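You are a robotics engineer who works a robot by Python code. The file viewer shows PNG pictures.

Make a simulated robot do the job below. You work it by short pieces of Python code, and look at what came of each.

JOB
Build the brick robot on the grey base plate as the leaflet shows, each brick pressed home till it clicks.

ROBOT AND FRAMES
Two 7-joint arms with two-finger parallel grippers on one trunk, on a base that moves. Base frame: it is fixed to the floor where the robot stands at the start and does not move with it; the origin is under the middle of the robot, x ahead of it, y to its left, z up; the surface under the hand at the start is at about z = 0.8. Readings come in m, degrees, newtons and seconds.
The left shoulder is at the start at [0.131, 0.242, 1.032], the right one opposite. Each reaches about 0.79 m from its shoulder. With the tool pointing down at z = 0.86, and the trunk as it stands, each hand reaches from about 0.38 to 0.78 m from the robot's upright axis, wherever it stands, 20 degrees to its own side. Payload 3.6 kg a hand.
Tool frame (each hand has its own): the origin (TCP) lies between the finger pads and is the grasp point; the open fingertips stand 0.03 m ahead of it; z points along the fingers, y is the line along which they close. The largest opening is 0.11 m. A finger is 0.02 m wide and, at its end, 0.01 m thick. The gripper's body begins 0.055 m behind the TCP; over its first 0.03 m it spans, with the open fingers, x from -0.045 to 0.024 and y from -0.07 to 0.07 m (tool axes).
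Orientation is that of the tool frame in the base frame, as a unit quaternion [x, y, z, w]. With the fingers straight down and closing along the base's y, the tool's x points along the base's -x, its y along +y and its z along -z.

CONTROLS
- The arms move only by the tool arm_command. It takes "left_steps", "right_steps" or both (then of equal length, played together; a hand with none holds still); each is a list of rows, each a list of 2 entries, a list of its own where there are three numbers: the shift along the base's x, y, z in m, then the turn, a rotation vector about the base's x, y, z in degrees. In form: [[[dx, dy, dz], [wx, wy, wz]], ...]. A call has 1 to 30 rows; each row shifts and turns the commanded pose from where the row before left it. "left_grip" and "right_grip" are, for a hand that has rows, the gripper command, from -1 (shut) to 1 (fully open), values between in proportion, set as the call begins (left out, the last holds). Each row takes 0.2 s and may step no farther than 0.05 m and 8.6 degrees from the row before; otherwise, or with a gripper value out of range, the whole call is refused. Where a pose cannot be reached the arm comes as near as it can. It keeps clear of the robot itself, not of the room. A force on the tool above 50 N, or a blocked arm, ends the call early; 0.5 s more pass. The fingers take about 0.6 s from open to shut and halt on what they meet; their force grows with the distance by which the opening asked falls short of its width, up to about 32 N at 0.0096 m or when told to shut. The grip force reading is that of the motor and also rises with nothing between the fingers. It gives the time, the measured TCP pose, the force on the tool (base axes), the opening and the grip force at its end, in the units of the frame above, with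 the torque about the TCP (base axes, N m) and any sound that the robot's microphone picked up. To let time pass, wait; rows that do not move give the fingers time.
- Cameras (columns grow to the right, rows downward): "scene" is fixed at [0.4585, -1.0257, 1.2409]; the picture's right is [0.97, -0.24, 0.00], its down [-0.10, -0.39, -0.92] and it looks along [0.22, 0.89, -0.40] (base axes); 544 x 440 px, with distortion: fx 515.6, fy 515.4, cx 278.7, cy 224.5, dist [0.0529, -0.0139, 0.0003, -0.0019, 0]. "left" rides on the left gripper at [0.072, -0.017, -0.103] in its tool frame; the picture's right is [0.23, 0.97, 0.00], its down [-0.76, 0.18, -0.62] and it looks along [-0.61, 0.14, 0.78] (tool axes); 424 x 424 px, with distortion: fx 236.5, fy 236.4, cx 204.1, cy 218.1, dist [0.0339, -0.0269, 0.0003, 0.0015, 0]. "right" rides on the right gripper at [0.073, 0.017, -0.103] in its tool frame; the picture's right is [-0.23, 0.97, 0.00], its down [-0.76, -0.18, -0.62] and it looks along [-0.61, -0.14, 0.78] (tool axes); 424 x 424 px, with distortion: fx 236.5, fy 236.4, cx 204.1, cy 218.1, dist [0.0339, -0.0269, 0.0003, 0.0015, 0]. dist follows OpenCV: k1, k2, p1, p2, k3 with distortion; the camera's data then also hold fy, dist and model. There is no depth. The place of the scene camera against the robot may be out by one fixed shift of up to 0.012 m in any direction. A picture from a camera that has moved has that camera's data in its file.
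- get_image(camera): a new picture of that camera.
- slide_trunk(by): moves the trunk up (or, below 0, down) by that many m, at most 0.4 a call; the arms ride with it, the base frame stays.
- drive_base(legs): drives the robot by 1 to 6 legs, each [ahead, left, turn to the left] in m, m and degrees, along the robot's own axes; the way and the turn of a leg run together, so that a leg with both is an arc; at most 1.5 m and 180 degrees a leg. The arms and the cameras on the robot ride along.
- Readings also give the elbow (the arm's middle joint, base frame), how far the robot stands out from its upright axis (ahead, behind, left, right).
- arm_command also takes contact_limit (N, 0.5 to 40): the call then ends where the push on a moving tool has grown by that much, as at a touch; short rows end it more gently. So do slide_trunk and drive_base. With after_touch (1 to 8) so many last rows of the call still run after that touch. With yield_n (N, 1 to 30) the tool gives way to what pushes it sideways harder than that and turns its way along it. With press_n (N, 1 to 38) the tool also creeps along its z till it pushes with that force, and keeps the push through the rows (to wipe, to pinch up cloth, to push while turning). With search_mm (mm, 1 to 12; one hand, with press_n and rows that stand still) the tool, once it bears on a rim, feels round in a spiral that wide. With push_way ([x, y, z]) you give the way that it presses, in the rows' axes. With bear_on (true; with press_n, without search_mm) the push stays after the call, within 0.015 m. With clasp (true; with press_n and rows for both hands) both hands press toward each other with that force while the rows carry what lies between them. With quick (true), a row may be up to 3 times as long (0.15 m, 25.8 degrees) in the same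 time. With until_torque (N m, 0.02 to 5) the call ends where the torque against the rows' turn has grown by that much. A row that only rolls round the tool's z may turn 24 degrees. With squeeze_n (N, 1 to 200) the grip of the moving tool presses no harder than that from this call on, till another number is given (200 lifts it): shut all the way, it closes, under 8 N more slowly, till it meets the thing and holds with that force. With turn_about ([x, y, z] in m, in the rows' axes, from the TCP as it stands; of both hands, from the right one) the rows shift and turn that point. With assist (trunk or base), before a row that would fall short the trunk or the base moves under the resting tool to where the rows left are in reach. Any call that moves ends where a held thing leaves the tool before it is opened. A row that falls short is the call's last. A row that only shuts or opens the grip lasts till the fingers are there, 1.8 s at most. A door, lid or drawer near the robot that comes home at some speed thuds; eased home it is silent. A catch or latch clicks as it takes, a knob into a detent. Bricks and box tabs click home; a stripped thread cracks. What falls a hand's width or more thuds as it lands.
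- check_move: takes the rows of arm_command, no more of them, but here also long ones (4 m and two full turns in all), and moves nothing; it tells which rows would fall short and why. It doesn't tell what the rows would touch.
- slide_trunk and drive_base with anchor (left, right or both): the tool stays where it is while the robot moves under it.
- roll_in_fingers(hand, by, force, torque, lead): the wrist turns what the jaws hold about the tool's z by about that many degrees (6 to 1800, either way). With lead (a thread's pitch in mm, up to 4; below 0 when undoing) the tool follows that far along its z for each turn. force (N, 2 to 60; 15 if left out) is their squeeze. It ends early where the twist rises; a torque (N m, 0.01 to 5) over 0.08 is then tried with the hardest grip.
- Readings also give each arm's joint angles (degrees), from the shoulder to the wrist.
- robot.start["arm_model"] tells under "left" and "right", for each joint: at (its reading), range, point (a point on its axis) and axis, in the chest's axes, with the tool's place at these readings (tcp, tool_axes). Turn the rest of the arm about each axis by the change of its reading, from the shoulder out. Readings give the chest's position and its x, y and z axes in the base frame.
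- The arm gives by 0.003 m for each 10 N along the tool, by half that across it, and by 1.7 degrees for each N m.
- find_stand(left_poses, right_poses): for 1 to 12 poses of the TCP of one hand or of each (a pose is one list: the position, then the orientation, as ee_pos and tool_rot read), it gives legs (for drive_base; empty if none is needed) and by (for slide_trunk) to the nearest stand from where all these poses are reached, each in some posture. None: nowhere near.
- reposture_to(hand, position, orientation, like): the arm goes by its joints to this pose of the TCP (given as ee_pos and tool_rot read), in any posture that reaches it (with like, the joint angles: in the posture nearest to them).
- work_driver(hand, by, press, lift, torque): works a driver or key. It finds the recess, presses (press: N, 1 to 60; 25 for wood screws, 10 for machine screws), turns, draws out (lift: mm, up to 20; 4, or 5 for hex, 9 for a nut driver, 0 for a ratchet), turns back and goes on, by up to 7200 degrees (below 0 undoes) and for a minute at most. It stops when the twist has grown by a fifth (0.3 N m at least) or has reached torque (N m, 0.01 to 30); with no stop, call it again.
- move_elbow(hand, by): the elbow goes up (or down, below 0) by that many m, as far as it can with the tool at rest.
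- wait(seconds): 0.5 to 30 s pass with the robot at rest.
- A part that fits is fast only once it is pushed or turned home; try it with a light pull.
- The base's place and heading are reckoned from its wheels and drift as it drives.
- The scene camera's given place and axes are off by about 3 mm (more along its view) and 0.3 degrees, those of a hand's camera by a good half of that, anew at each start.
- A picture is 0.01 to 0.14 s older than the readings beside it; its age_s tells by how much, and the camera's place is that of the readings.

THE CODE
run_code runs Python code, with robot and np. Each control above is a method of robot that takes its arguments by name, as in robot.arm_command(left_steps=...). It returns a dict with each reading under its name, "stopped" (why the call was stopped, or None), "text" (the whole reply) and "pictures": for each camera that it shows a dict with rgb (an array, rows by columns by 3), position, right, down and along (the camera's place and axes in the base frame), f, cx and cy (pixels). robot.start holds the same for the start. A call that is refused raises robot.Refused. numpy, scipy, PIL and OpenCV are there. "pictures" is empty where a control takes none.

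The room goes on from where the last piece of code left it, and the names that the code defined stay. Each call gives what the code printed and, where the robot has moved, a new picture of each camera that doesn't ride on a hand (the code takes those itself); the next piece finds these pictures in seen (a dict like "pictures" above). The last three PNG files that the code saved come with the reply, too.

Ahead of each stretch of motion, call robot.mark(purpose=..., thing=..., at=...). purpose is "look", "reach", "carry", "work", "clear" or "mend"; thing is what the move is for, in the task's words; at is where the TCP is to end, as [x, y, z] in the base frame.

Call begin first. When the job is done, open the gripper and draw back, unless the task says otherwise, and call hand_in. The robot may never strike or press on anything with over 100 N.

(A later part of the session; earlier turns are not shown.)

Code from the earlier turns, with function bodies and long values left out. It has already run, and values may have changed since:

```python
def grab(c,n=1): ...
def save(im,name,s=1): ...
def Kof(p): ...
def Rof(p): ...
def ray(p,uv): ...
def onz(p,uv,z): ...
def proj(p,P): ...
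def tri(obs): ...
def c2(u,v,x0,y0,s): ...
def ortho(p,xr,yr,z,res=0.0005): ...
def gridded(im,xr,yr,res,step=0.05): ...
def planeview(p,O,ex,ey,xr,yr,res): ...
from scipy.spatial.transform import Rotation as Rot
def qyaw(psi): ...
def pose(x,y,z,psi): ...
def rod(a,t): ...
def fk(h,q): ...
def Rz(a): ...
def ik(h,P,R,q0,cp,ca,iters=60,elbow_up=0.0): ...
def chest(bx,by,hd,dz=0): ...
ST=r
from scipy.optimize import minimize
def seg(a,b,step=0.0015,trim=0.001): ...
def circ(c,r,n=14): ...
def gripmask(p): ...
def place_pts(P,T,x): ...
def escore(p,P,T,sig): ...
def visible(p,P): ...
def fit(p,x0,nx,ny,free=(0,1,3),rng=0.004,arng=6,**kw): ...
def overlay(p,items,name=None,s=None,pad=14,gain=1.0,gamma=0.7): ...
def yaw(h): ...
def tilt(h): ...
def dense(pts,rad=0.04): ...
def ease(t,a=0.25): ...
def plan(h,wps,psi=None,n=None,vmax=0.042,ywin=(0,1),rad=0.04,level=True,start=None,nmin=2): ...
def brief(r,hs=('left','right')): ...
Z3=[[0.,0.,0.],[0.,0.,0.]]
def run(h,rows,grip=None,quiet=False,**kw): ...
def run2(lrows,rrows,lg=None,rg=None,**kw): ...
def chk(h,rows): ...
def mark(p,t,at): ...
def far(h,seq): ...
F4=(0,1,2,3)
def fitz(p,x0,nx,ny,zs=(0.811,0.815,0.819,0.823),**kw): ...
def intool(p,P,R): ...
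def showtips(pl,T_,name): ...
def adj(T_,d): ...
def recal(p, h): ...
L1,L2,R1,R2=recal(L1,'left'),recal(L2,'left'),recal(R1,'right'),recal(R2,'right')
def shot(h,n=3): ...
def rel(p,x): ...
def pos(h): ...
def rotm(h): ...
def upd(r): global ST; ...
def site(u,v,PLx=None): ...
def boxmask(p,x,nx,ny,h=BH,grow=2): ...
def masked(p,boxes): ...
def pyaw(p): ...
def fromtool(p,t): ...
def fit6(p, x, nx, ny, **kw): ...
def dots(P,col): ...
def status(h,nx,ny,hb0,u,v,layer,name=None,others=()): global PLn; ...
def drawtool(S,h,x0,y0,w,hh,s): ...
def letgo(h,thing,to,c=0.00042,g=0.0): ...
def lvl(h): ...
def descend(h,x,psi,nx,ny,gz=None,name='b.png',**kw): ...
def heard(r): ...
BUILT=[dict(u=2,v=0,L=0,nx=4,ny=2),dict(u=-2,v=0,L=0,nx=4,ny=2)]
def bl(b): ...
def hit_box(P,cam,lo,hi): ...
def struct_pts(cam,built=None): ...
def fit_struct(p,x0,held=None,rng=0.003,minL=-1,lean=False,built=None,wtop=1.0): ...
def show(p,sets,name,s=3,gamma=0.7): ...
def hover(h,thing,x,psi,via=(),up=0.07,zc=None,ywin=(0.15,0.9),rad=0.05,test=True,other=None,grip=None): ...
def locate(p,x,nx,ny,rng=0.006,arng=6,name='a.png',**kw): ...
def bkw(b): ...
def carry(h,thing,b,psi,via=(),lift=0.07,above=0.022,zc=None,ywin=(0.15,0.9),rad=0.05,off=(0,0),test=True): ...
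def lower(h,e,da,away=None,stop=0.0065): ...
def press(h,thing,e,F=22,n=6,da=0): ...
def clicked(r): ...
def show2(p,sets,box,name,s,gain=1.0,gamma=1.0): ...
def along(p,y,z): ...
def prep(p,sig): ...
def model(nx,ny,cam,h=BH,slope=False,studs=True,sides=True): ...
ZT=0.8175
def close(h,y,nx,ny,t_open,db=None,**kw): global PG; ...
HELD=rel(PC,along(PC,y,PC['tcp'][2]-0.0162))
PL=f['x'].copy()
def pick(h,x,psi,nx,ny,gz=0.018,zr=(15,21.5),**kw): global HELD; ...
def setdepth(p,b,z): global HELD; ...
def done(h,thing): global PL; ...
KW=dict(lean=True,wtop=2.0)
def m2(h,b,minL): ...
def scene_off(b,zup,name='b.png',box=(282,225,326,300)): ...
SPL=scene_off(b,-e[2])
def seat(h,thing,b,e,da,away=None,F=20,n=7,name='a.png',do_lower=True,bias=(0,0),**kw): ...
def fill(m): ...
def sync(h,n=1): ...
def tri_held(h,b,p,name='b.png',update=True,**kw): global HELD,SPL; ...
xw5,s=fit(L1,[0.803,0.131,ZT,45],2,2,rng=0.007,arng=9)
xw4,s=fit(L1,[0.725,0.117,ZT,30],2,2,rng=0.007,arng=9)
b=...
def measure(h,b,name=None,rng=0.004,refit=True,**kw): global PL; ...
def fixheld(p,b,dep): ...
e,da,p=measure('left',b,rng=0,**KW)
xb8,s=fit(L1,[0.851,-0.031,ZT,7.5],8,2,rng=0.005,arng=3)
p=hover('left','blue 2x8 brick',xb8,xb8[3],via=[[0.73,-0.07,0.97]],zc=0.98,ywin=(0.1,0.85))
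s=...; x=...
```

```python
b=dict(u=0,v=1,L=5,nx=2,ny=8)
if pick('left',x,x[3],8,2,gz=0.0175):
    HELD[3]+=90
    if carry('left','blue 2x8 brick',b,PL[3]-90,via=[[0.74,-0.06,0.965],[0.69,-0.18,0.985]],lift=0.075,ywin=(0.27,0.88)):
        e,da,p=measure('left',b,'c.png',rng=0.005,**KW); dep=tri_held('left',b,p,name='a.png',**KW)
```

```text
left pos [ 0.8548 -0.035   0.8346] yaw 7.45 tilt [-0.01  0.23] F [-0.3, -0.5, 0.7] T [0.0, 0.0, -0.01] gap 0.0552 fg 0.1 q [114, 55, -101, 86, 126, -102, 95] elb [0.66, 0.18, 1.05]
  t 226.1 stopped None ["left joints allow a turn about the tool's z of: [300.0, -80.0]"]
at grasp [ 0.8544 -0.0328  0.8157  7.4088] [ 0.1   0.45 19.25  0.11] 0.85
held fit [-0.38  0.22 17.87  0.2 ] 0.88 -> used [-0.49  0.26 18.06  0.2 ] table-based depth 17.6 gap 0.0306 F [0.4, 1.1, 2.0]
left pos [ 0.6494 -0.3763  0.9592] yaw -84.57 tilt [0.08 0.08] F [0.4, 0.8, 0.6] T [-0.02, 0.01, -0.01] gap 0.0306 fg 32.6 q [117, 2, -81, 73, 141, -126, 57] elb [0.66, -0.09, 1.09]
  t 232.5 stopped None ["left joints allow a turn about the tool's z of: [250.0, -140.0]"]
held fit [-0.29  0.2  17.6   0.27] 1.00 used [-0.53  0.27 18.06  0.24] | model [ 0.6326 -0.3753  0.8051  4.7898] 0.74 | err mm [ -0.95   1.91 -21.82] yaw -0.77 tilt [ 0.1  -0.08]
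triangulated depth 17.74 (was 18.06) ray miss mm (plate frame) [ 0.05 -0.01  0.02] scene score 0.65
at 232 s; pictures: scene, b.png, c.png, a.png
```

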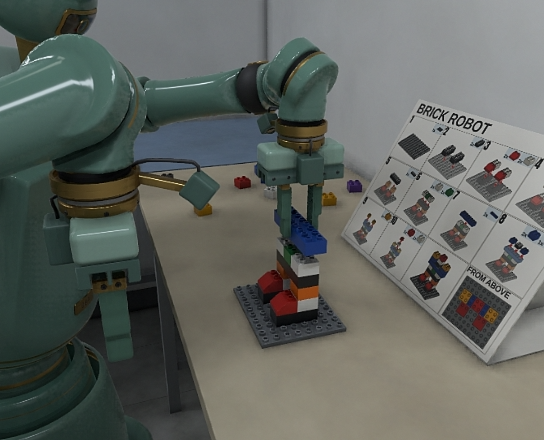

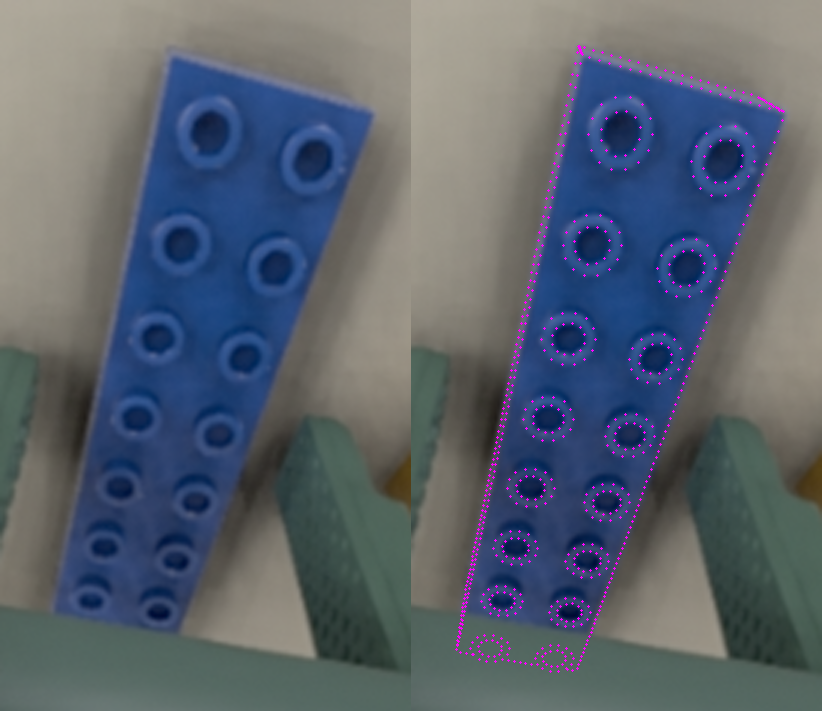

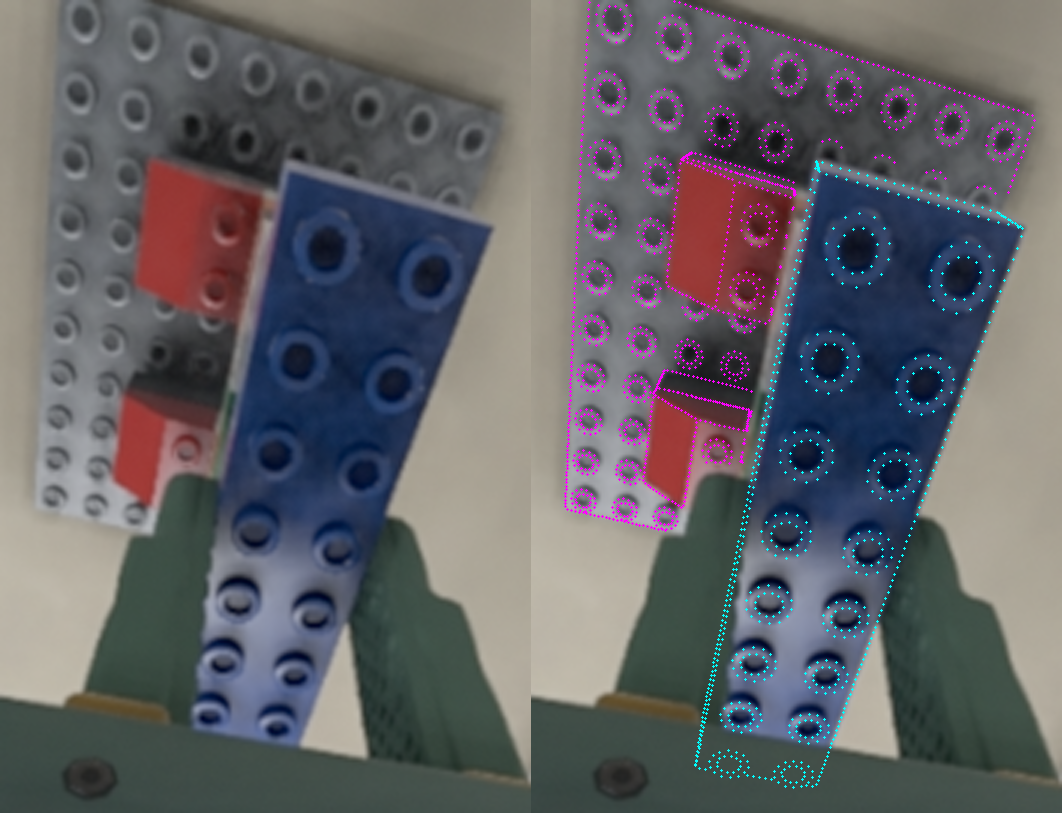

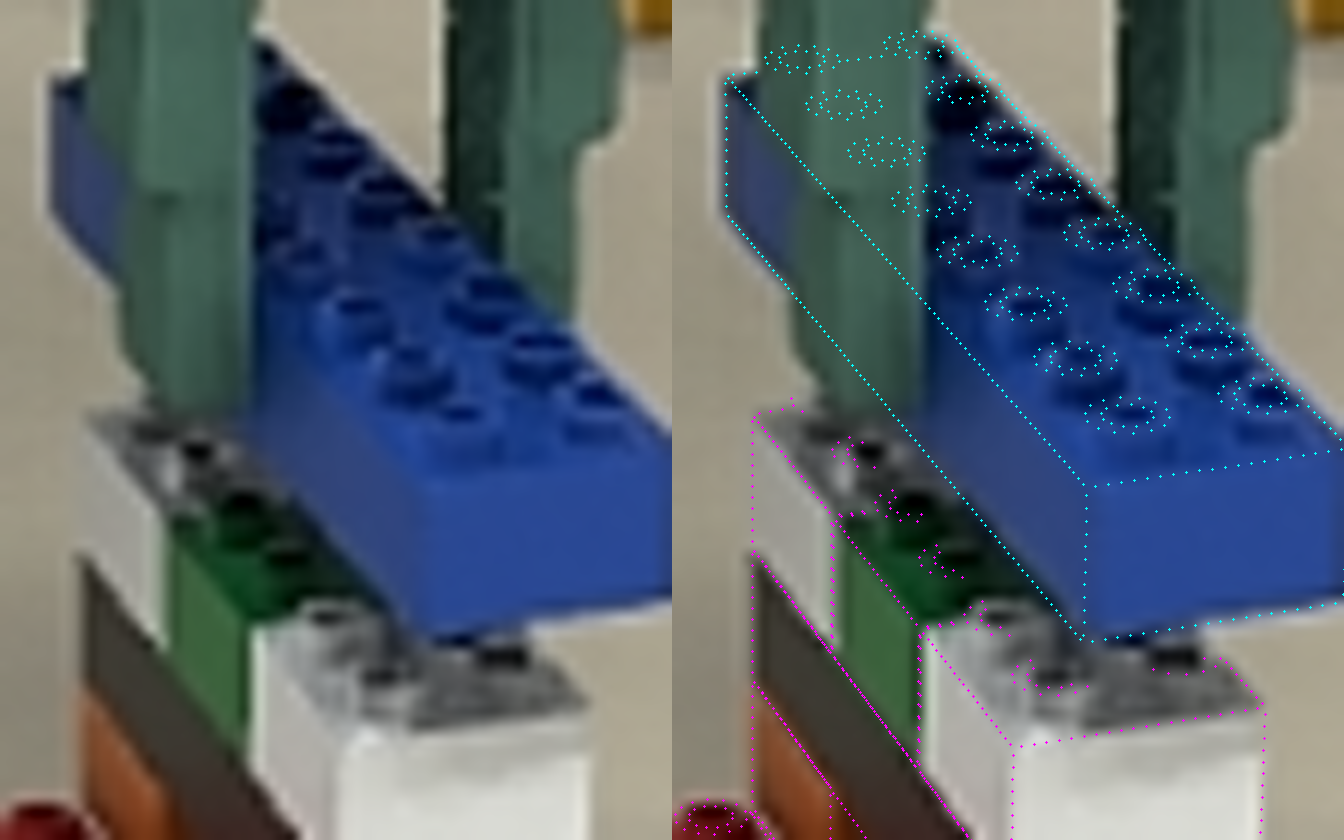

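```python
setdepth(p,b,17.7); e,da,p=measure('left',b,rng=0,**KW)
ok=seat('left','blue 2x8 brick',b,e,da,F=34,n=8,**KW)
S=grab('scene',6); save(255*(S['rgb'][200:350,230:350]*1.5/255)**0.7,'b.png',7)
```

```text
HELD [-0.35   0.22  17.7   90.235]
held fit [-0.29  0.2  17.59  0.26] 1.01 used [-0.35  0.22 17.7   0.25] | model [ 0.6326 -0.3754  0.8051  4.817 ] 0.78 | err mm [ -1.29   1.77 -22.15] yaw -0.75 tilt [ 0.1  -0.08]
left pos [ 0.6495 -0.3751  0.9434] yaw -85.46 tilt [0.16 0.17] F [0.9, 1.0, -0.2] T [-0.02, -0.02, 0.0] gap 0.0306 fg 31.9 q [115, 2, -82, 74, 139, -125, 56] elb [0.66, -0.09, 1.08]
  t 233.6 stopped None ["left joints allow a turn about the tool's z of: [250.0, -150.0]"]
held fit [-0.27  0.2  17.54  0.25] 0.99 used [-0.35  0.22 17.7   0.24] | model [ 0.6356 -0.376   0.8051  4.9034] 0.84 | err mm [-1.54  0.83 -5.19] yaw 0.35 tilt [ 0.12 -0.02]
held fit [-0.27  0.18 17.54  0.28] 0.98 used [-0.36  0.21 17.7   0.26] | model [ 0.6334 -0.3749  0.8051  4.8308] 0.76 | err mm [ 2.74 -1.   -6.23] yaw -0.19 tilt [0.14 0.11]
held fit [-0.28  0.2  17.57  0.22] 0.97 used [-0.35  0.22 17.7   0.23] | model [ 0.6338 -0.3752  0.8049  4.9099] 0.79 | err mm [-1.62  0.32 -5.46] yaw -0.21 tilt [ 0.14 -0.04]
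held fit [-0.27  0.21 17.54  0.24] 0.99 used [-0.36  0.23 17.7   0.24] | model [ 0.6335 -0.3749  0.8045  4.75  ] 0.75 | err mm [ 0.1   0.35 -6.15] yaw 0.22 tilt [ 0.16 -0.05]
left pos [ 0.6482 -0.373   0.9385] yaw -85.46 tilt [-0.39 -0.42] F [4.0, -2.9, 32.1] T [-0.07, -0.12, 0.03] gap 0.0306 fg 32.0 q [114, 3, -81, 75, 137, -124, 56] elb [0.66, -0.09, 1.08]
  t 237.1 stopped None ["left joints allow a turn about the tool's z of: [250.0, -150.0]"]
held fit [-0.26  0.21 17.56  0.29] 0.98 used [-0.35  0.23 17.7   0.27] | model [ 0.6342 -0.3758  0.805   4.5628] 0.78 | err mm [-0.06  0.05 -0.99] yaw -0.11 tilt [-0.47 -0.57]
at 237 s; pictures: scene, a.png, b.png
```

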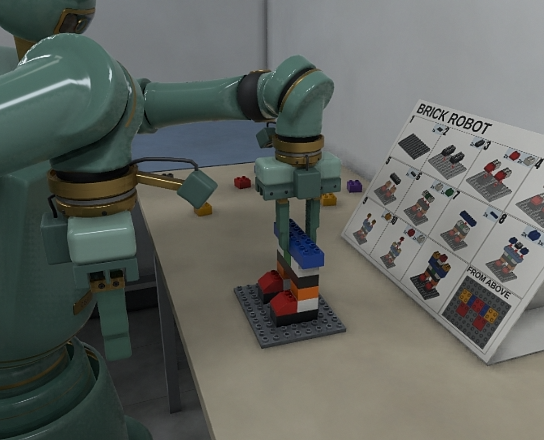

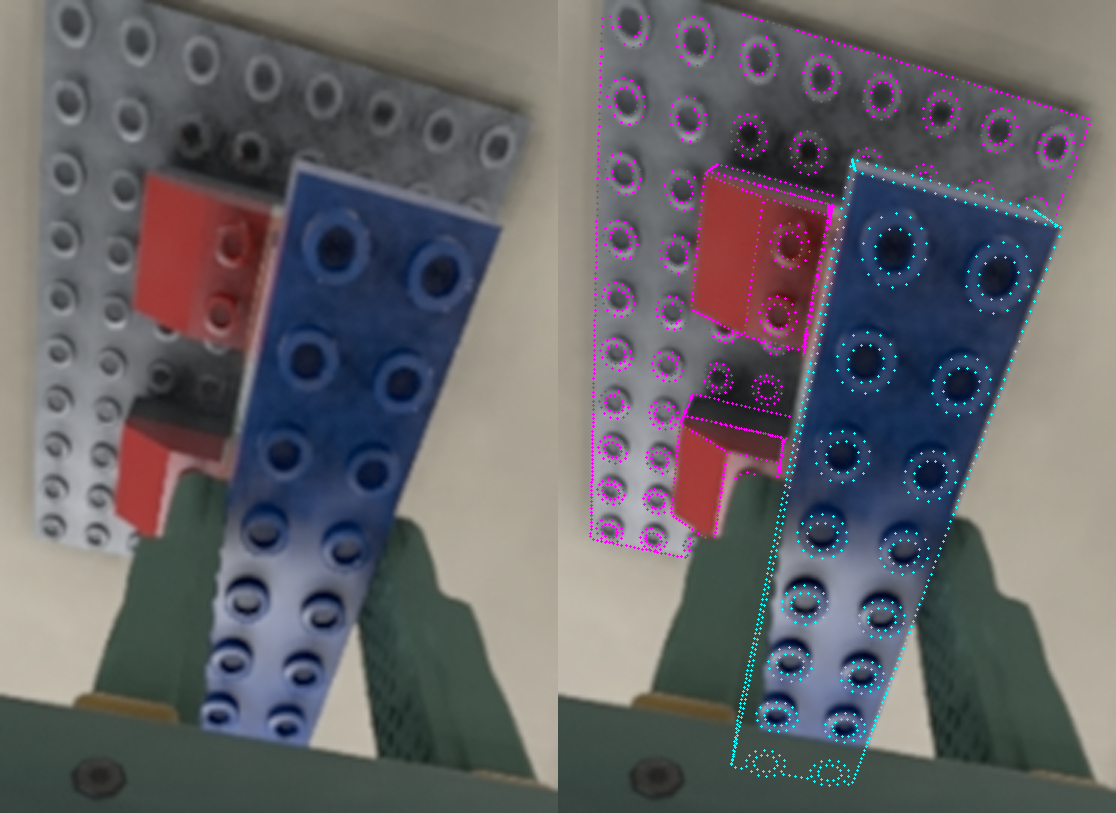

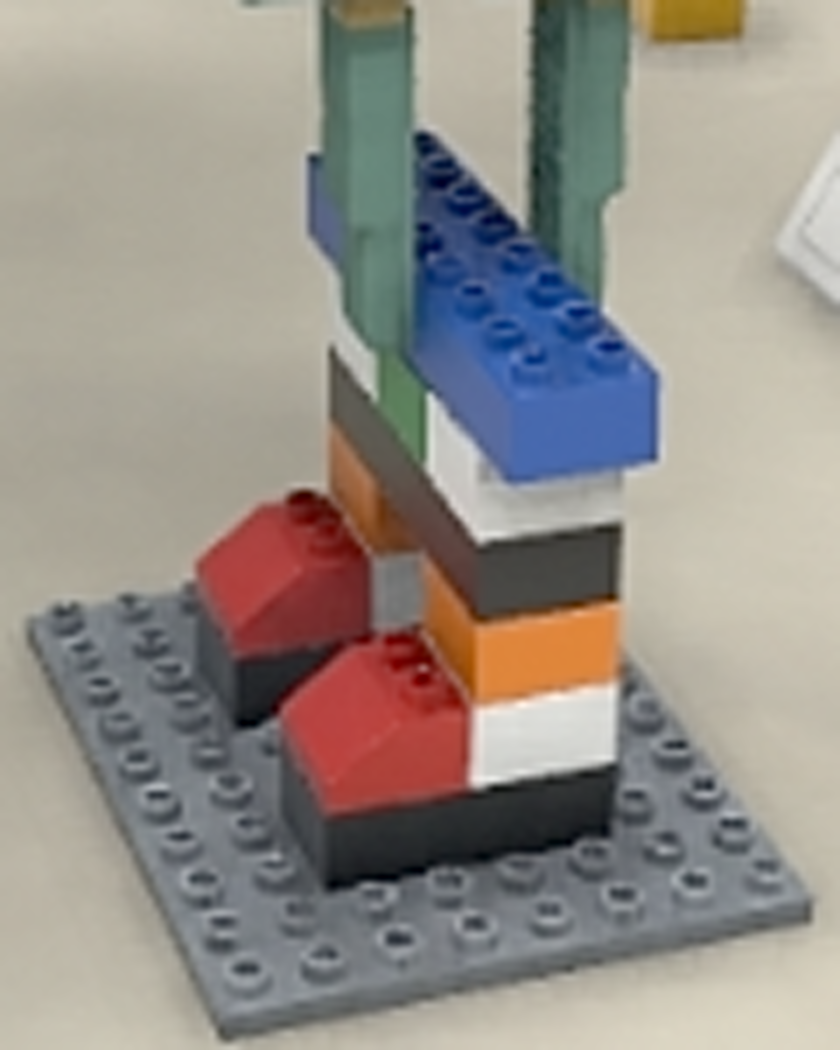

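```python
r=run('left',[Z3]*7,press_n=38); print(r['left_mean force'])
e,da,p=measure('left',b,None,rng=0.001)
if clicked(r): BUILT.append(b); print('CLICK')
```

```text
left pos [ 0.6477 -0.3737  0.9377] yaw -85.54 tilt [-0.3 -0.5] F [4.8, -4.7, 38.1] T [0.12, -0.05, 0.01] gap 0.0306 fg 31.8 q [114, 3, -82, 75, 137, -124, 56] elb [0.66, -0.09, 1.08]
  t 238.7 stopped None ["left joints allow a turn about the tool's z of: [250.0, -150.0]"]
[4.26, -3.41, 36.53]
held fit [-0.28  0.23 17.57  0.25] 0.99 used [-0.35  0.24 17.7   0.25] | model [ 0.6329 -0.376   0.805   4.3894] 0.75 | err mm [ 0.37 -0.02 -0.09] yaw -0.17 tilt [-0.22 -0.53]
at 239 s; pictures: scene
```

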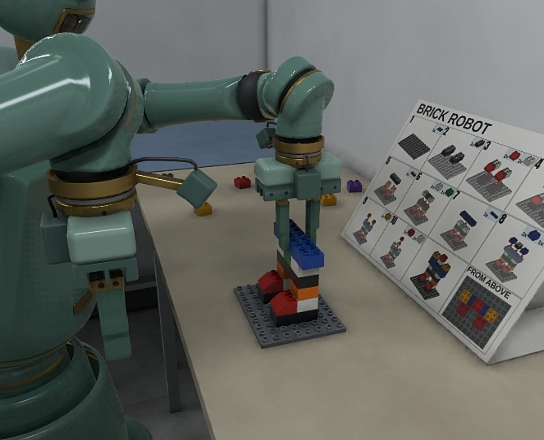

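```python
r=run('left',[[[0.00045,-0.00045,0],[0,0,0]]]*2+[Z3]*5,press_n=38); print(r['left_mean force'])
e,da,p=measure('left',b,None,rng=0.001)
if clicked(r): BUILT.append(b); print('CLICK')
```

```text
left pos [ 0.6478 -0.3739  0.9376] yaw -85.54 tilt [-0.15 -0.33] F [2.8, -0.5, 37.5] T [0.22, -0.04, 0.02] gap 0.0306 fg 31.7 q [114, 2, -82, 75, 137, -124, 56] elb [0.66, -0.09, 1.07]
  t 240.3 stopped None ["left joints allow a turn about the tool's z of: [250.0, -150.0]", 'heard: click']
[2.36, 0.22, 37.69]
held fit [-0.31  0.23 17.58  0.19] 1.00 used [-0.37  0.23 17.7   0.21] | model [ 0.635  -0.3761  0.804   4.4359] 0.78 | err mm [ 0.28  0.13 -0.42] yaw -0.10 tilt [ 0.02 -0.52]
CLICK
at 240 s; pictures: scene
```

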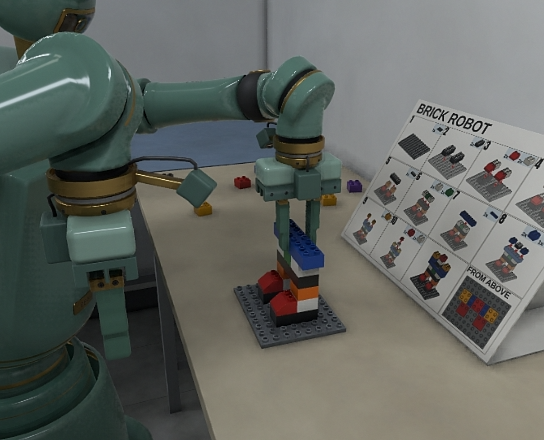

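```python
def fit_struct(p,x0,held=None,rng=0.003,minL=-1,lean=False,built=None,wtop=1.0):
    q=masked(p,[held] if held is not None else []); x=np.array(x0,float)
    P,T,L=struct_pts(Rz(x[3]).T@(p['position']-x[:3]),built); ok=visible(q,place_pts(P,T,x)[0])&(L>=minL); P,T,L=P[ok],T[ok],L[ok]
    w=np.where(L<0,1.0/wtop,1.0); w/=w.sum()
    if rng>0:
        sub=slice(None,None,max(1,len(P)//500)); g=np.arange(-rng,rng+1e-9,0.001); best=(-1e9,x)
        for dx in g:
            for dy in g:
                y=x+[dx,dy,0,0]; s=escore(q,*place_pts(P[sub],T[sub],y),1.0)@w[sub]
                if s>best[0]: best=(s,y)
        x=best[1]
    c=(P*w[:,None]).sum(0); cw=Rz(x[3])@c+x[:3]
    def tf(d):
        R=Rot.from_rotvec(np.radians([d[4],d[5],0])*0.3).as_matrix()@Rz(x[3]+d[3]*0.7)
        return R,cw+d[:3]*0.001-R@c
    d=np.zeros(6)
    for sig,n in[(1.0,4),(0.7,4)]+([(0.7,6)] if lean else []):
        def f(v):
            dd=d.copy(); dd[:n]=v; R,t=tf(dd); return -escore(q,P@R.T+t,T@R.T,sig)@w+0.004*(dd[4]**2+dd[5]**2)
        o=minimize(f,d[:n],method='Nelder-Mead',options=dict(initial_simplex=d[:n]+np.r_[np.zeros((1,n)),0.5*np.eye(n)],xatol=0.01,fatol=1e-6)); d=d.copy(); d[:n]=o.x
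    R,t=tf(d); return dict(x=np.r_[t,x[3]+d[3]*0.7],R=R,t=t,s=-o.fun,P=P@R.T+t,lean=d[4:]*0.3,n=len(P))
p=done('left','blue 2x8 brick')
f=fit_struct(p,PL,rng=0.001,**KW); show(p,[f['P']],'a.png'); print(f['x'],f['lean'])
S=grab('scene',8); fs=fit_struct(S,SPL,rng=0.003); SPL=fs['x'].copy(); show2(S,[fs['P']],(250,205,335,335),'b.png',9,gain=1.5,gamma=0.8)
LP=[pose(0.485,0.27,0.836,-91),pose(0.485,0.27,0.92,-91),pose(0.55,0.046,0.836,-76),pose(0.55,0.046,0.93,-76),pose(0.841,0.039,0.836,-94),pose(0.735,0.295,0.836,-95),pose(0.655,-0.424,0.96,-85),pose(0.655,-0.424,1.03,-85),pose(0.65,-0.375,1.05,-85),pose(0.646,-0.327,0.96,-85)]
print(robot.find_stand(left_poses=LP)['text'])
cp=np.array(ST['chest position']); ca=np.array(ST['chest axes']).T
for nm,(dx,dy,dz) in {'here':(0,0,0),'up12':(0,0,0.12),'up18':(0,0,0.18),'back':(-0.05,-0.05,0),'back+up':(-0.03,-0.03,0.1)}.items():
    print(nm,[ (round(o[1],3),int(o[0][3])) for o in [ik('left',np.array(q[:3]),Rot.from_quat(q[3:]).as_matrix(),ST['left_joint angles'],cp+[dx,dy,dz],ca) for q in LP]])
```

```text
eased [-0.3, -0.5, 4.8] []
opened [0.6, 0.2, -0.3] 0.0554 []
model [ 0.6345 -0.3766  0.8054  4.5158] 0.79
[ 0.6345 -0.3766  0.8055  4.518 ] [-0.0129 -0.0062]
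legs: [[0.075, -0.15, 0.0], [0.0, 0.0, -15.0]]
by: 0.0
here [(np.float64(0.05), 144), (np.float64(0.032), 142), (np.float64(0.102), 144), (np.float64(0.063), 144), (np.float64(0.0), 92), (np.float64(0.0), 101), (np.float64(0.0), 53), (np.float64(0.0), 42), (np.float64(0.0), 61), (np.float64(0.0), 86)]
up12 [(np.float64(0.0), 138), (np.float64(0.014), 144), (np.float64(0.051), 144), (np.float64(0.103), 144), (np.float64(0.0), 87), (np.float64(0.0), 96), (np.float64(0.0), 59), (np.float64(0.0), 57), (np.float64(0.0), 74), (np.float64(0.0), 90)]
up18 [(np.float64(0.0), 130), (np.float64(0.0), 140), (np.float64(0.0), 142), (np.float64(0.079), 144), (np.float64(0.0), 80), (np.float64(0.0), 90), (np.float64(0.0), 57), (np.float64(0.0), 59), (np.float64(0.0), 77), (np.float64(0.0), 89)]
back [(np.float64(0.0), 130), (np.float64(0.0), 128), (np.float64(0.029), 144), (np.float64(0.007), 144), (np.float64(0.0), 76), (np.float64(0.0), 80), (np.float64(0.0), 60), (np.float64(0.0), 50), (np.float64(0.0), 65), (np.float64(0.0), 88)]
back+up [(np.float64(0.0), 131), (np.float64(0.015), 136), (np.float64(0.026), 144), (np.float64(0.06), 144), (np.float64(0.0), 79), (np.float64(0.0), 85), (np.float64(0.0), 63), (np.float64(0.0), 60), (np.float64(0.0), 76), (np.float64(0.0), 92)]
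at 242 s; pictures: scene, a.png, b.png
```

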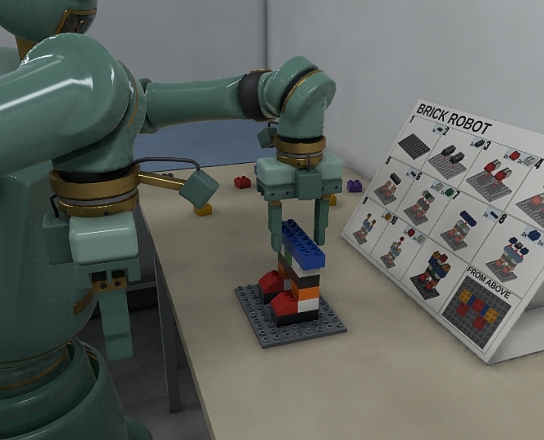

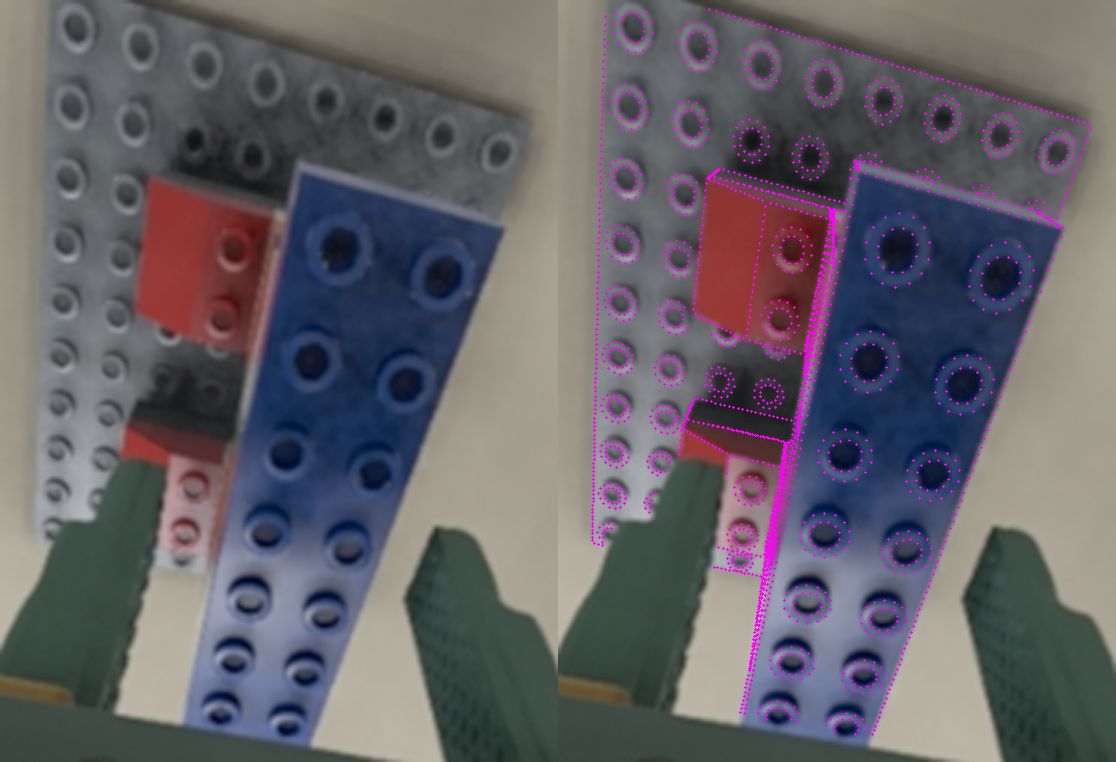

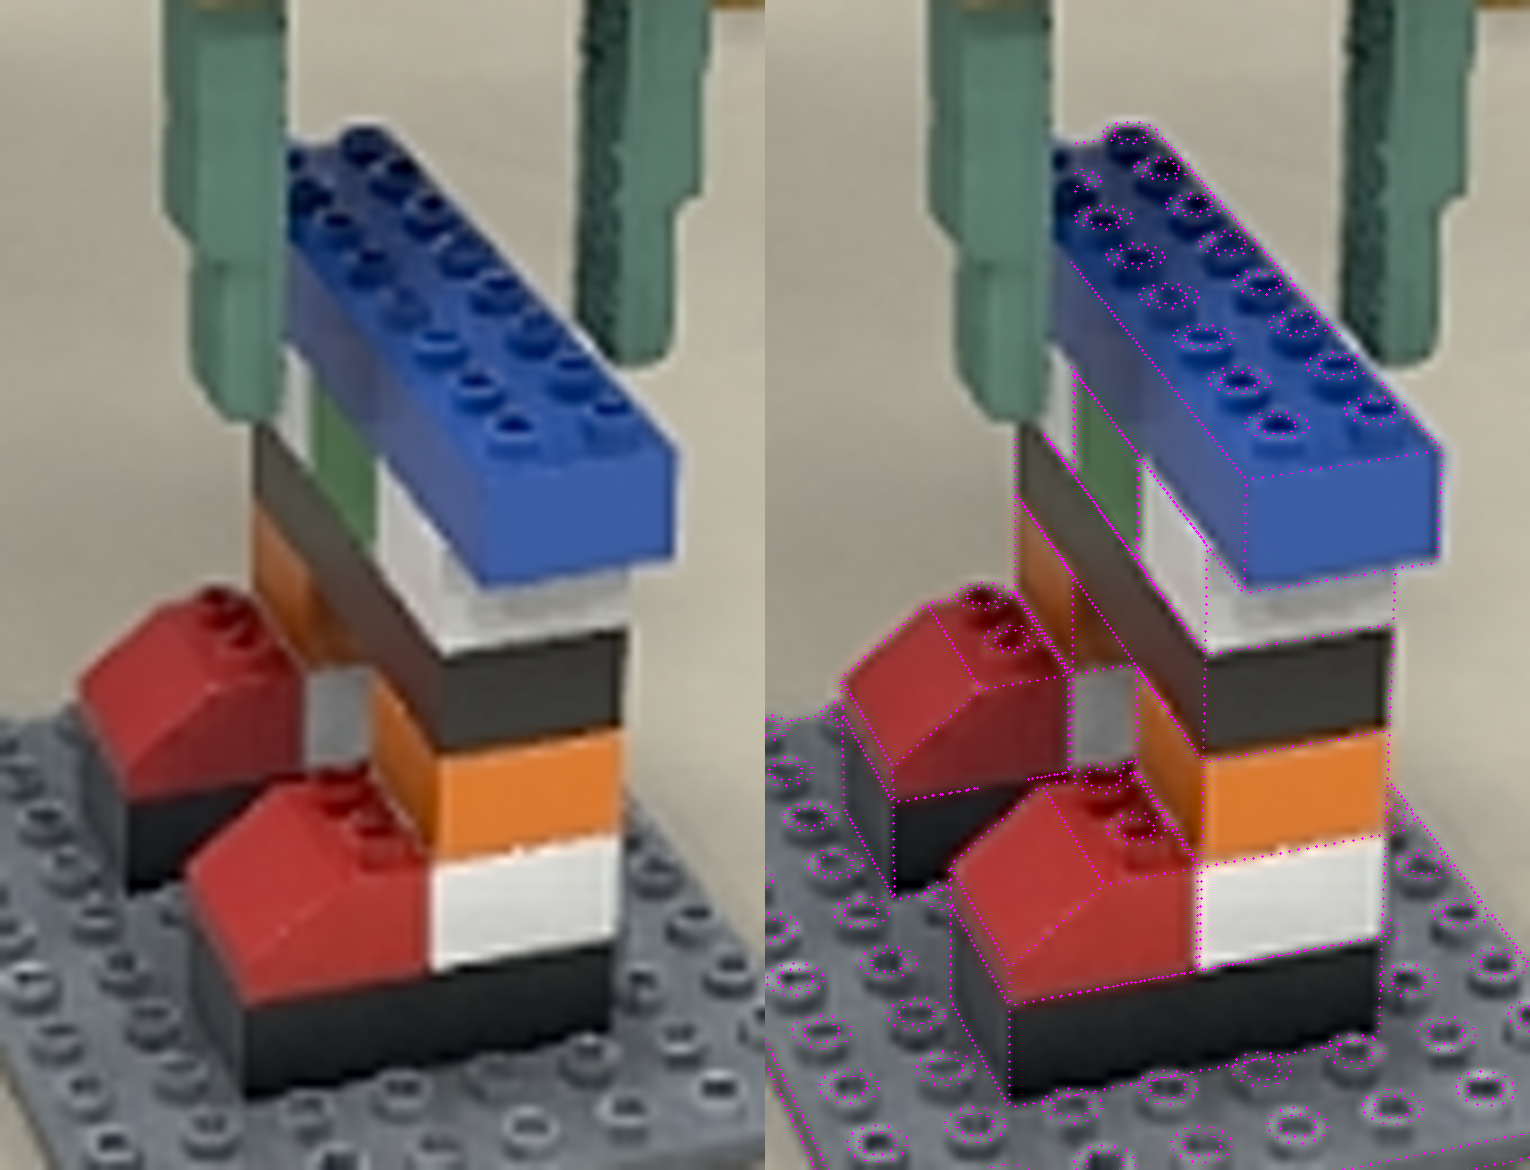

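```python
xb1=np.array([0.737,0.220,ZT,-27.2-90]); xb2=np.array([0.735,0.298,ZT,-4.6-90])
p=hover('left','blue 2x2 brick',xb2,xb2[3],via=[[0.68,-0.2,1.0]],zc=1.0)
if p is not None:
  x,s=locate(p,xb2,2,2,rng=0.008,arng=9); save(p['rgb'],'c.png',2)
  xb1,s1=fit(p,xb1,2,2,rng=0.008,arng=9); print('other blue',xb1,s1)
  xr22,s1=fit(p,[0.668,0.201,ZT,14.8],2,2,rng=0.008,arng=9); print('red',xr22,s1)
  b=dict(u=3,v=1,L=6,nx=2,ny=2)
  if s>0.7 and pick('left',x,x[3],2,2):
    if carry('left','blue 2x2 brick',b,PL[3]-90,via=[[0.69,-0.15,1.0]],lift=0.08):
        e,da,p=measure('left',b,'c.png',rng=0.005,**KW); dep=tri_held('left',b,p,name='a.png',**KW)
```

```text
left pos [0.7333 0.2984 0.9036] yaw -94.30 tilt [ 0.32 -0.17] F [-0.2, -0.2, 0.8] T [0.01, 0.03, 0.0] gap 0.0554 fg 0.2 q [115, 107, -84, 100, 136, -129, -30] elb [0.46, 0.36, 1.03]
  t 247.2 stopped None ["left joints allow a turn about the tool's z of: [160.0, -260.0]"]
seen [  0.7347   0.2947   0.8175 -90.8541] 0.84 free z [  0.7346   0.2948   0.8176 -90.9593] 0.82 in tool [-4.11 -0.81 86.32  3.53]
other blue [   0.7379    0.2197    0.8175 -120.7637] 0.7895460221019608
red [ 0.6691  0.2061  0.8175 29.1942] 0.8635790921499233
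left pos [0.7318 0.2968 0.836 ] yaw -91.21 tilt [-0.16  0.33] F [0.0, -0.1, 0.4] T [-0.02, -0.05, 0.03] gap 0.0554 fg 0.0 q [118, 108, -98, 102, 124, -112, -36] elb [0.45, 0.36, 1.02]
  t 248.8 stopped None ["left joints allow a turn about the tool's z of: [150.0, -220.0]"]
at grasp [  0.7337   0.2943   0.8174 -91.1212] [-0.99  1.09 18.52  0.32] 0.82
held fit [-0.95  0.26 18.36  0.63] 0.79 -> used [-0.7   0.19 17.94  0.63] table-based depth 18.6 gap 0.0305 F [-0.1, -0.6, -0.1]
left pos [ 0.6526 -0.4223  0.9778] yaw -85.22 tilt [-0.16 -0.01] F [-0.8, -0.2, -0.1] T [-0.01, 0.0, -0.05] gap 0.0305 fg 31.7 q [120, -9, -81, 53, 142, -129, 50] elb [0.62, -0.14, 1.1]
  t 255.4 stopped None ["left joints allow a turn about the tool's z of: [240.0, -140.0]"]
held fit [-1.38  0.35 18.62  0.03] 0.87 used [-0.84  0.21 17.94  0.51] | model [ 0.6348 -0.3764  0.8045  4.7482] 0.81 | err mm [ -0.17  -0.26 -23.25] yaw -0.47 tilt [-0.12 -0.05]
triangulated depth 18.58 (was 17.94) ray miss mm (plate frame) [ 0.5  -0.13  0.16] scene score 0.79
at 255 s; pictures: scene, b.png, c.png, a.png
```

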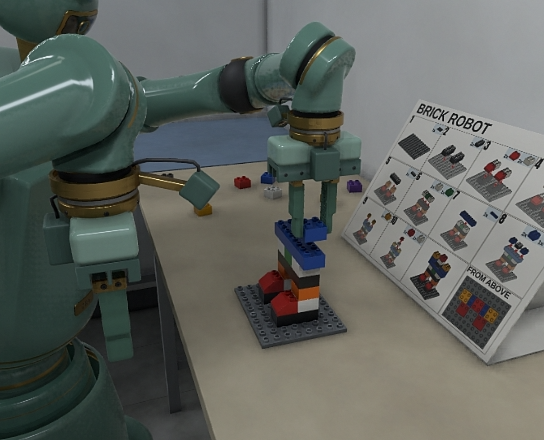

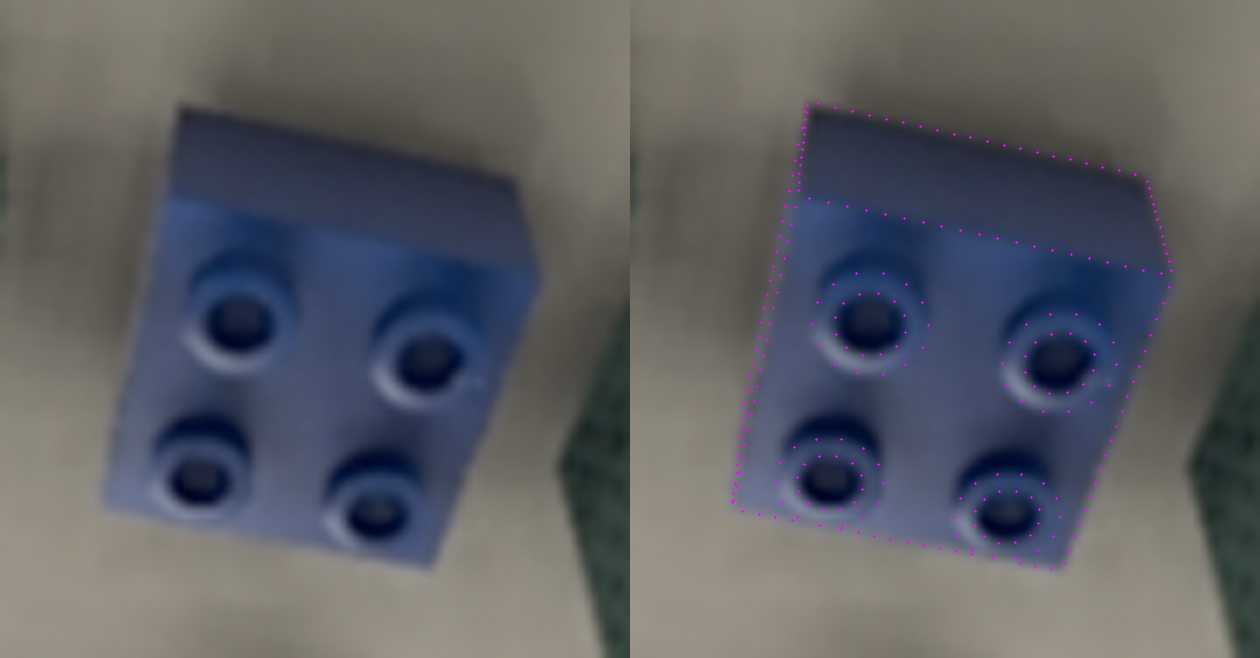

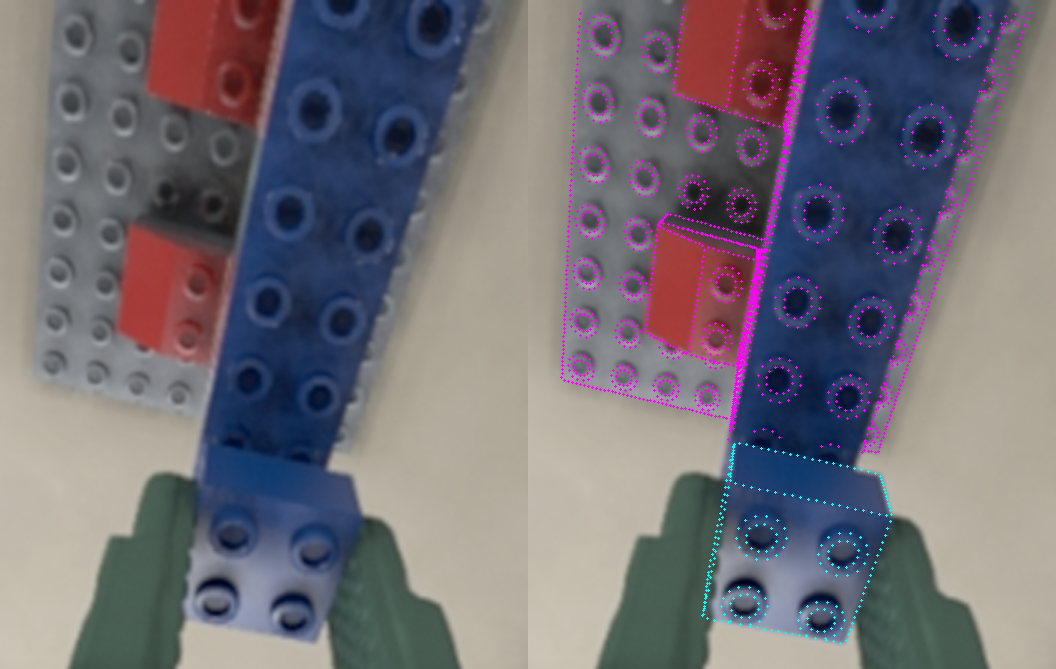

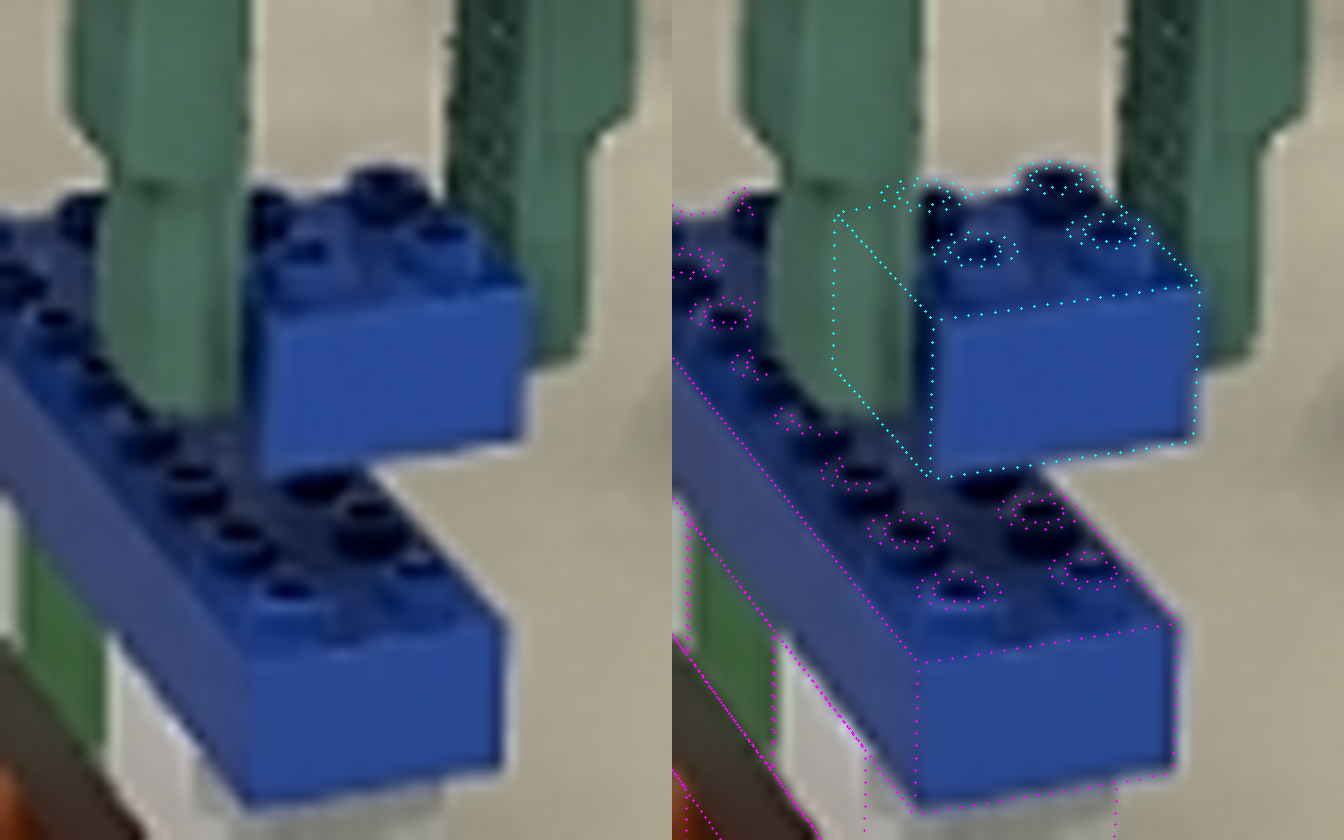

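```python
fixheld(p,b,18.55); HELD[1]=0.3; HELD[3]=0.0; e,da,p=measure('left',b,rng=0,**KW)
ok=seat('left','blue 2x2 brick',b,e,da,bias=(-0.00015,0),**KW)
```

```text
HELD [-1.34  0.33 18.55  0.33]
held fit [-1.42  0.35 18.6   0.13] 0.86 used [-1.36  0.32 18.55  0.03] | model [ 0.6348 -0.3764  0.8046  4.7477] 0.80 | err mm [ -0.34   0.26 -22.6 ] yaw 0.02 tilt [-0.12 -0.05]
left pos [ 0.6535 -0.4216  0.9635] yaw -85.22 tilt [-0.16 -0.01] F [-0.3, -0.1, 0.0] T [0.0, 0.04, -0.04] gap 0.0305 fg 31.6 q [119, -9, -81, 55, 140, -127, 50] elb [0.62, -0.14, 1.09]
  t 257.1 stopped None ["left joints allow a turn about the tool's z of: [240.0, -140.0]"]
held fit [-1.24  0.26 18.35  0.44] 0.86 used [-1.35  0.3  18.55  0.09] | model [ 0.6359 -0.3757  0.8049  4.7869] 0.83 | err mm [-0.32  0.22 -7.2 ] yaw -0.06 tilt [-0.14 -0.  ]
held fit [-1.29  0.26 18.43  0.49] 0.88 used [-1.35  0.29 18.55  0.1 ] | model [ 0.635  -0.376   0.8025  4.6496] 0.82 | err mm [ 0.2   0.53 -6.28] yaw -0.09 tilt [-0.05 -0.  ]
held fit [-1.11  0.16 18.12  0.32] 0.88 used [-1.35  0.27 18.55  0.06] | model [ 0.6343 -0.3763  0.8051  4.4738] 0.83 | err mm [-0.01 -0.32 -4.33] yaw -0.13 tilt [-0.07  0.04]
held fit [-0.93  0.12 17.86  0.74] 0.87 used [-1.34  0.27 18.55  0.15] | model [ 0.6337 -0.3765  0.8051  4.493 ] 0.83 | err mm [-0.19 -0.3  -4.68] yaw -0.21 tilt [-0.07  0.03]
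left pos [ 0.6542 -0.422   0.9565] yaw -85.22 tilt [-0.24 -0.09] F [0.9, -1.3, 19.2] T [0.11, 0.03, -0.06] gap 0.0305 fg 32.1 q [118, -8, -82, 56, 138, -126, 49] elb [0.62, -0.14, 1.09]
  t 260.2 stopped None ["left joints allow a turn about the tool's z of: [240.0, -140.0]", 'heard: click']
held fit [-1.5   0.34 18.74  0.16] 0.89 used [-1.37  0.3  18.55  0.03] | model [ 0.6341 -0.3749  0.8043  4.6426] 0.83 | err mm [ 0.33  0.47 -0.19] yaw 0.07 tilt [-0.17 -0.14]
CLICK
at 260 s; pictures: scene, a.png
```

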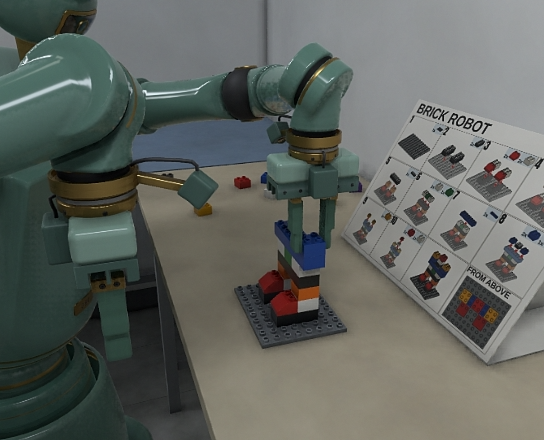

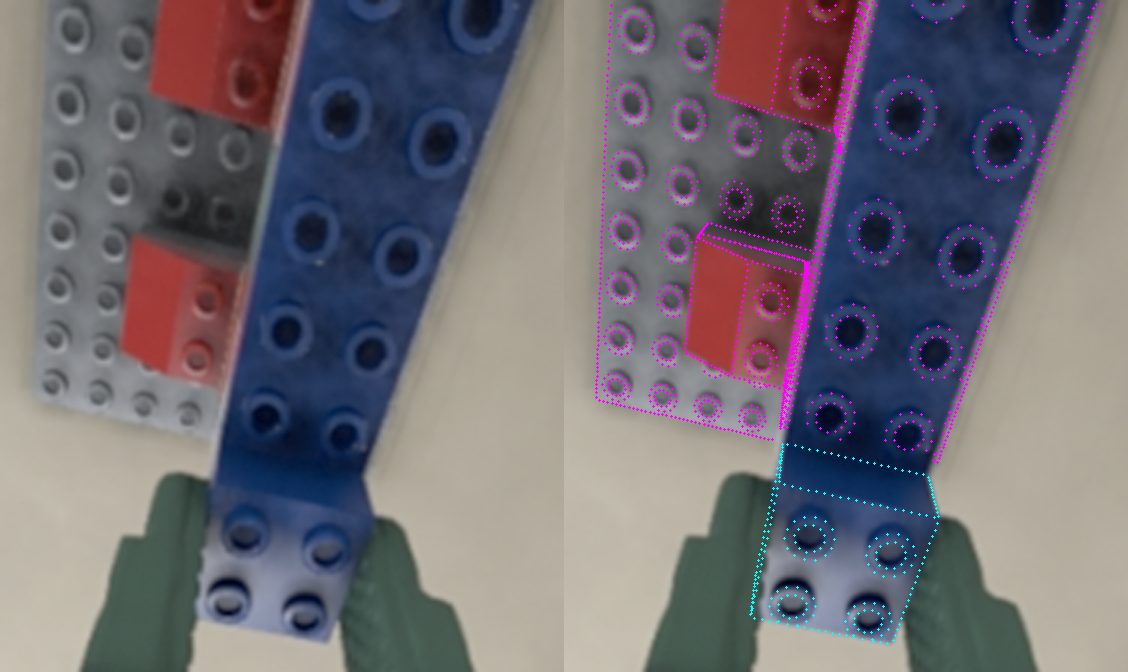

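```python
def seat(h,thing,b,e,da,away=None,F=20,n=7,name='a.png',do_lower=True,bias=(0,0),**kw):
    at=0.6
    if do_lower:
        e=e.copy(); e[:2]+=bias
        r=lower(h,e,da,away,stop=0.0058)
        if abs(r[h+'_contact_force'][2])>3: print('touched early'); measure(h,b,name,rng=0.002,**kw); return False
    for i in range(3):
        e,da,p=measure(h,b,None,rng=0.002,**kw); e[:2]+=bias
        if np.linalg.norm(e[:2])>0.003 or abs(da)>2: print('too far off; not pressed'); return False
        if (np.linalg.norm(e[:2])<0.00042 and abs(da)<at) or i==2: break
        dz=min(0.0,e[2]+0.006)*0.7
        run(h,[[[float(e[0])*0.85,float(e[1])*0.85,float(dz)],[0,0,float(da) if abs(da)>0.4 else 0.]]],quiet=True)
    mark('work',thing,pos(h)+e)
    r=run(h,[Z3]*n,press_n=F); ck=clicked(r)
    e,da,p=measure(h,b,name,rng=0.001,**kw)
    if ck: BUILT.append(b); print('CLICK')
    return ck
p=done('left','blue 2x2 brick')
p=hover('left','blue 2x2 brick',xb1,xb1[3],via=[[0.68,-0.22,1.02]],zc=1.02)
if p is not None:
  x,s=locate(p,xb1,2,2,rng=0.006,arng=6); save(p['rgb'],'c.png',2)
  xr22,s1=fit(p,xr22,2,2,rng=0.006,arng=6); print('red',xr22,s1,'in the blue brick frame',Rz(x[3]).T@(xr22[:3]-x[:3]))
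```

```text
eased [0.1, -0.1, 2.4] []
opened [-0.2, -0.1, 0.4] 0.0554 []
model [ 0.6361 -0.3762  0.8057  4.6893] 0.82
left pos [0.7354 0.2194 0.9055] yaw -120.51 tilt [0.18 0.37] F [0.0, 0.5, 0.1] T [-0.01, -0.04, 0.03] gap 0.0554 fg 0.1 q [105, 102, -76, 110, 139, -126, -42] elb [0.49, 0.35, 1.04]
  t 266.5 stopped None ["left joints allow a turn about the tool's z of: [150.0, -220.0]"]
seen [   0.7383    0.2199    0.8175 -120.9169] 0.82 free z [   0.7382    0.2196    0.8166 -120.9781] 0.82 in tool [ 0.15  1.01 89.87 -0.38]
red [ 0.6672  0.2012  0.8175 17.3148] 0.7748143677960104 in the blue brick frame [ 0.0526 -0.0513  0.0001]
at 267 s; pictures: scene, a.png, c.png
```

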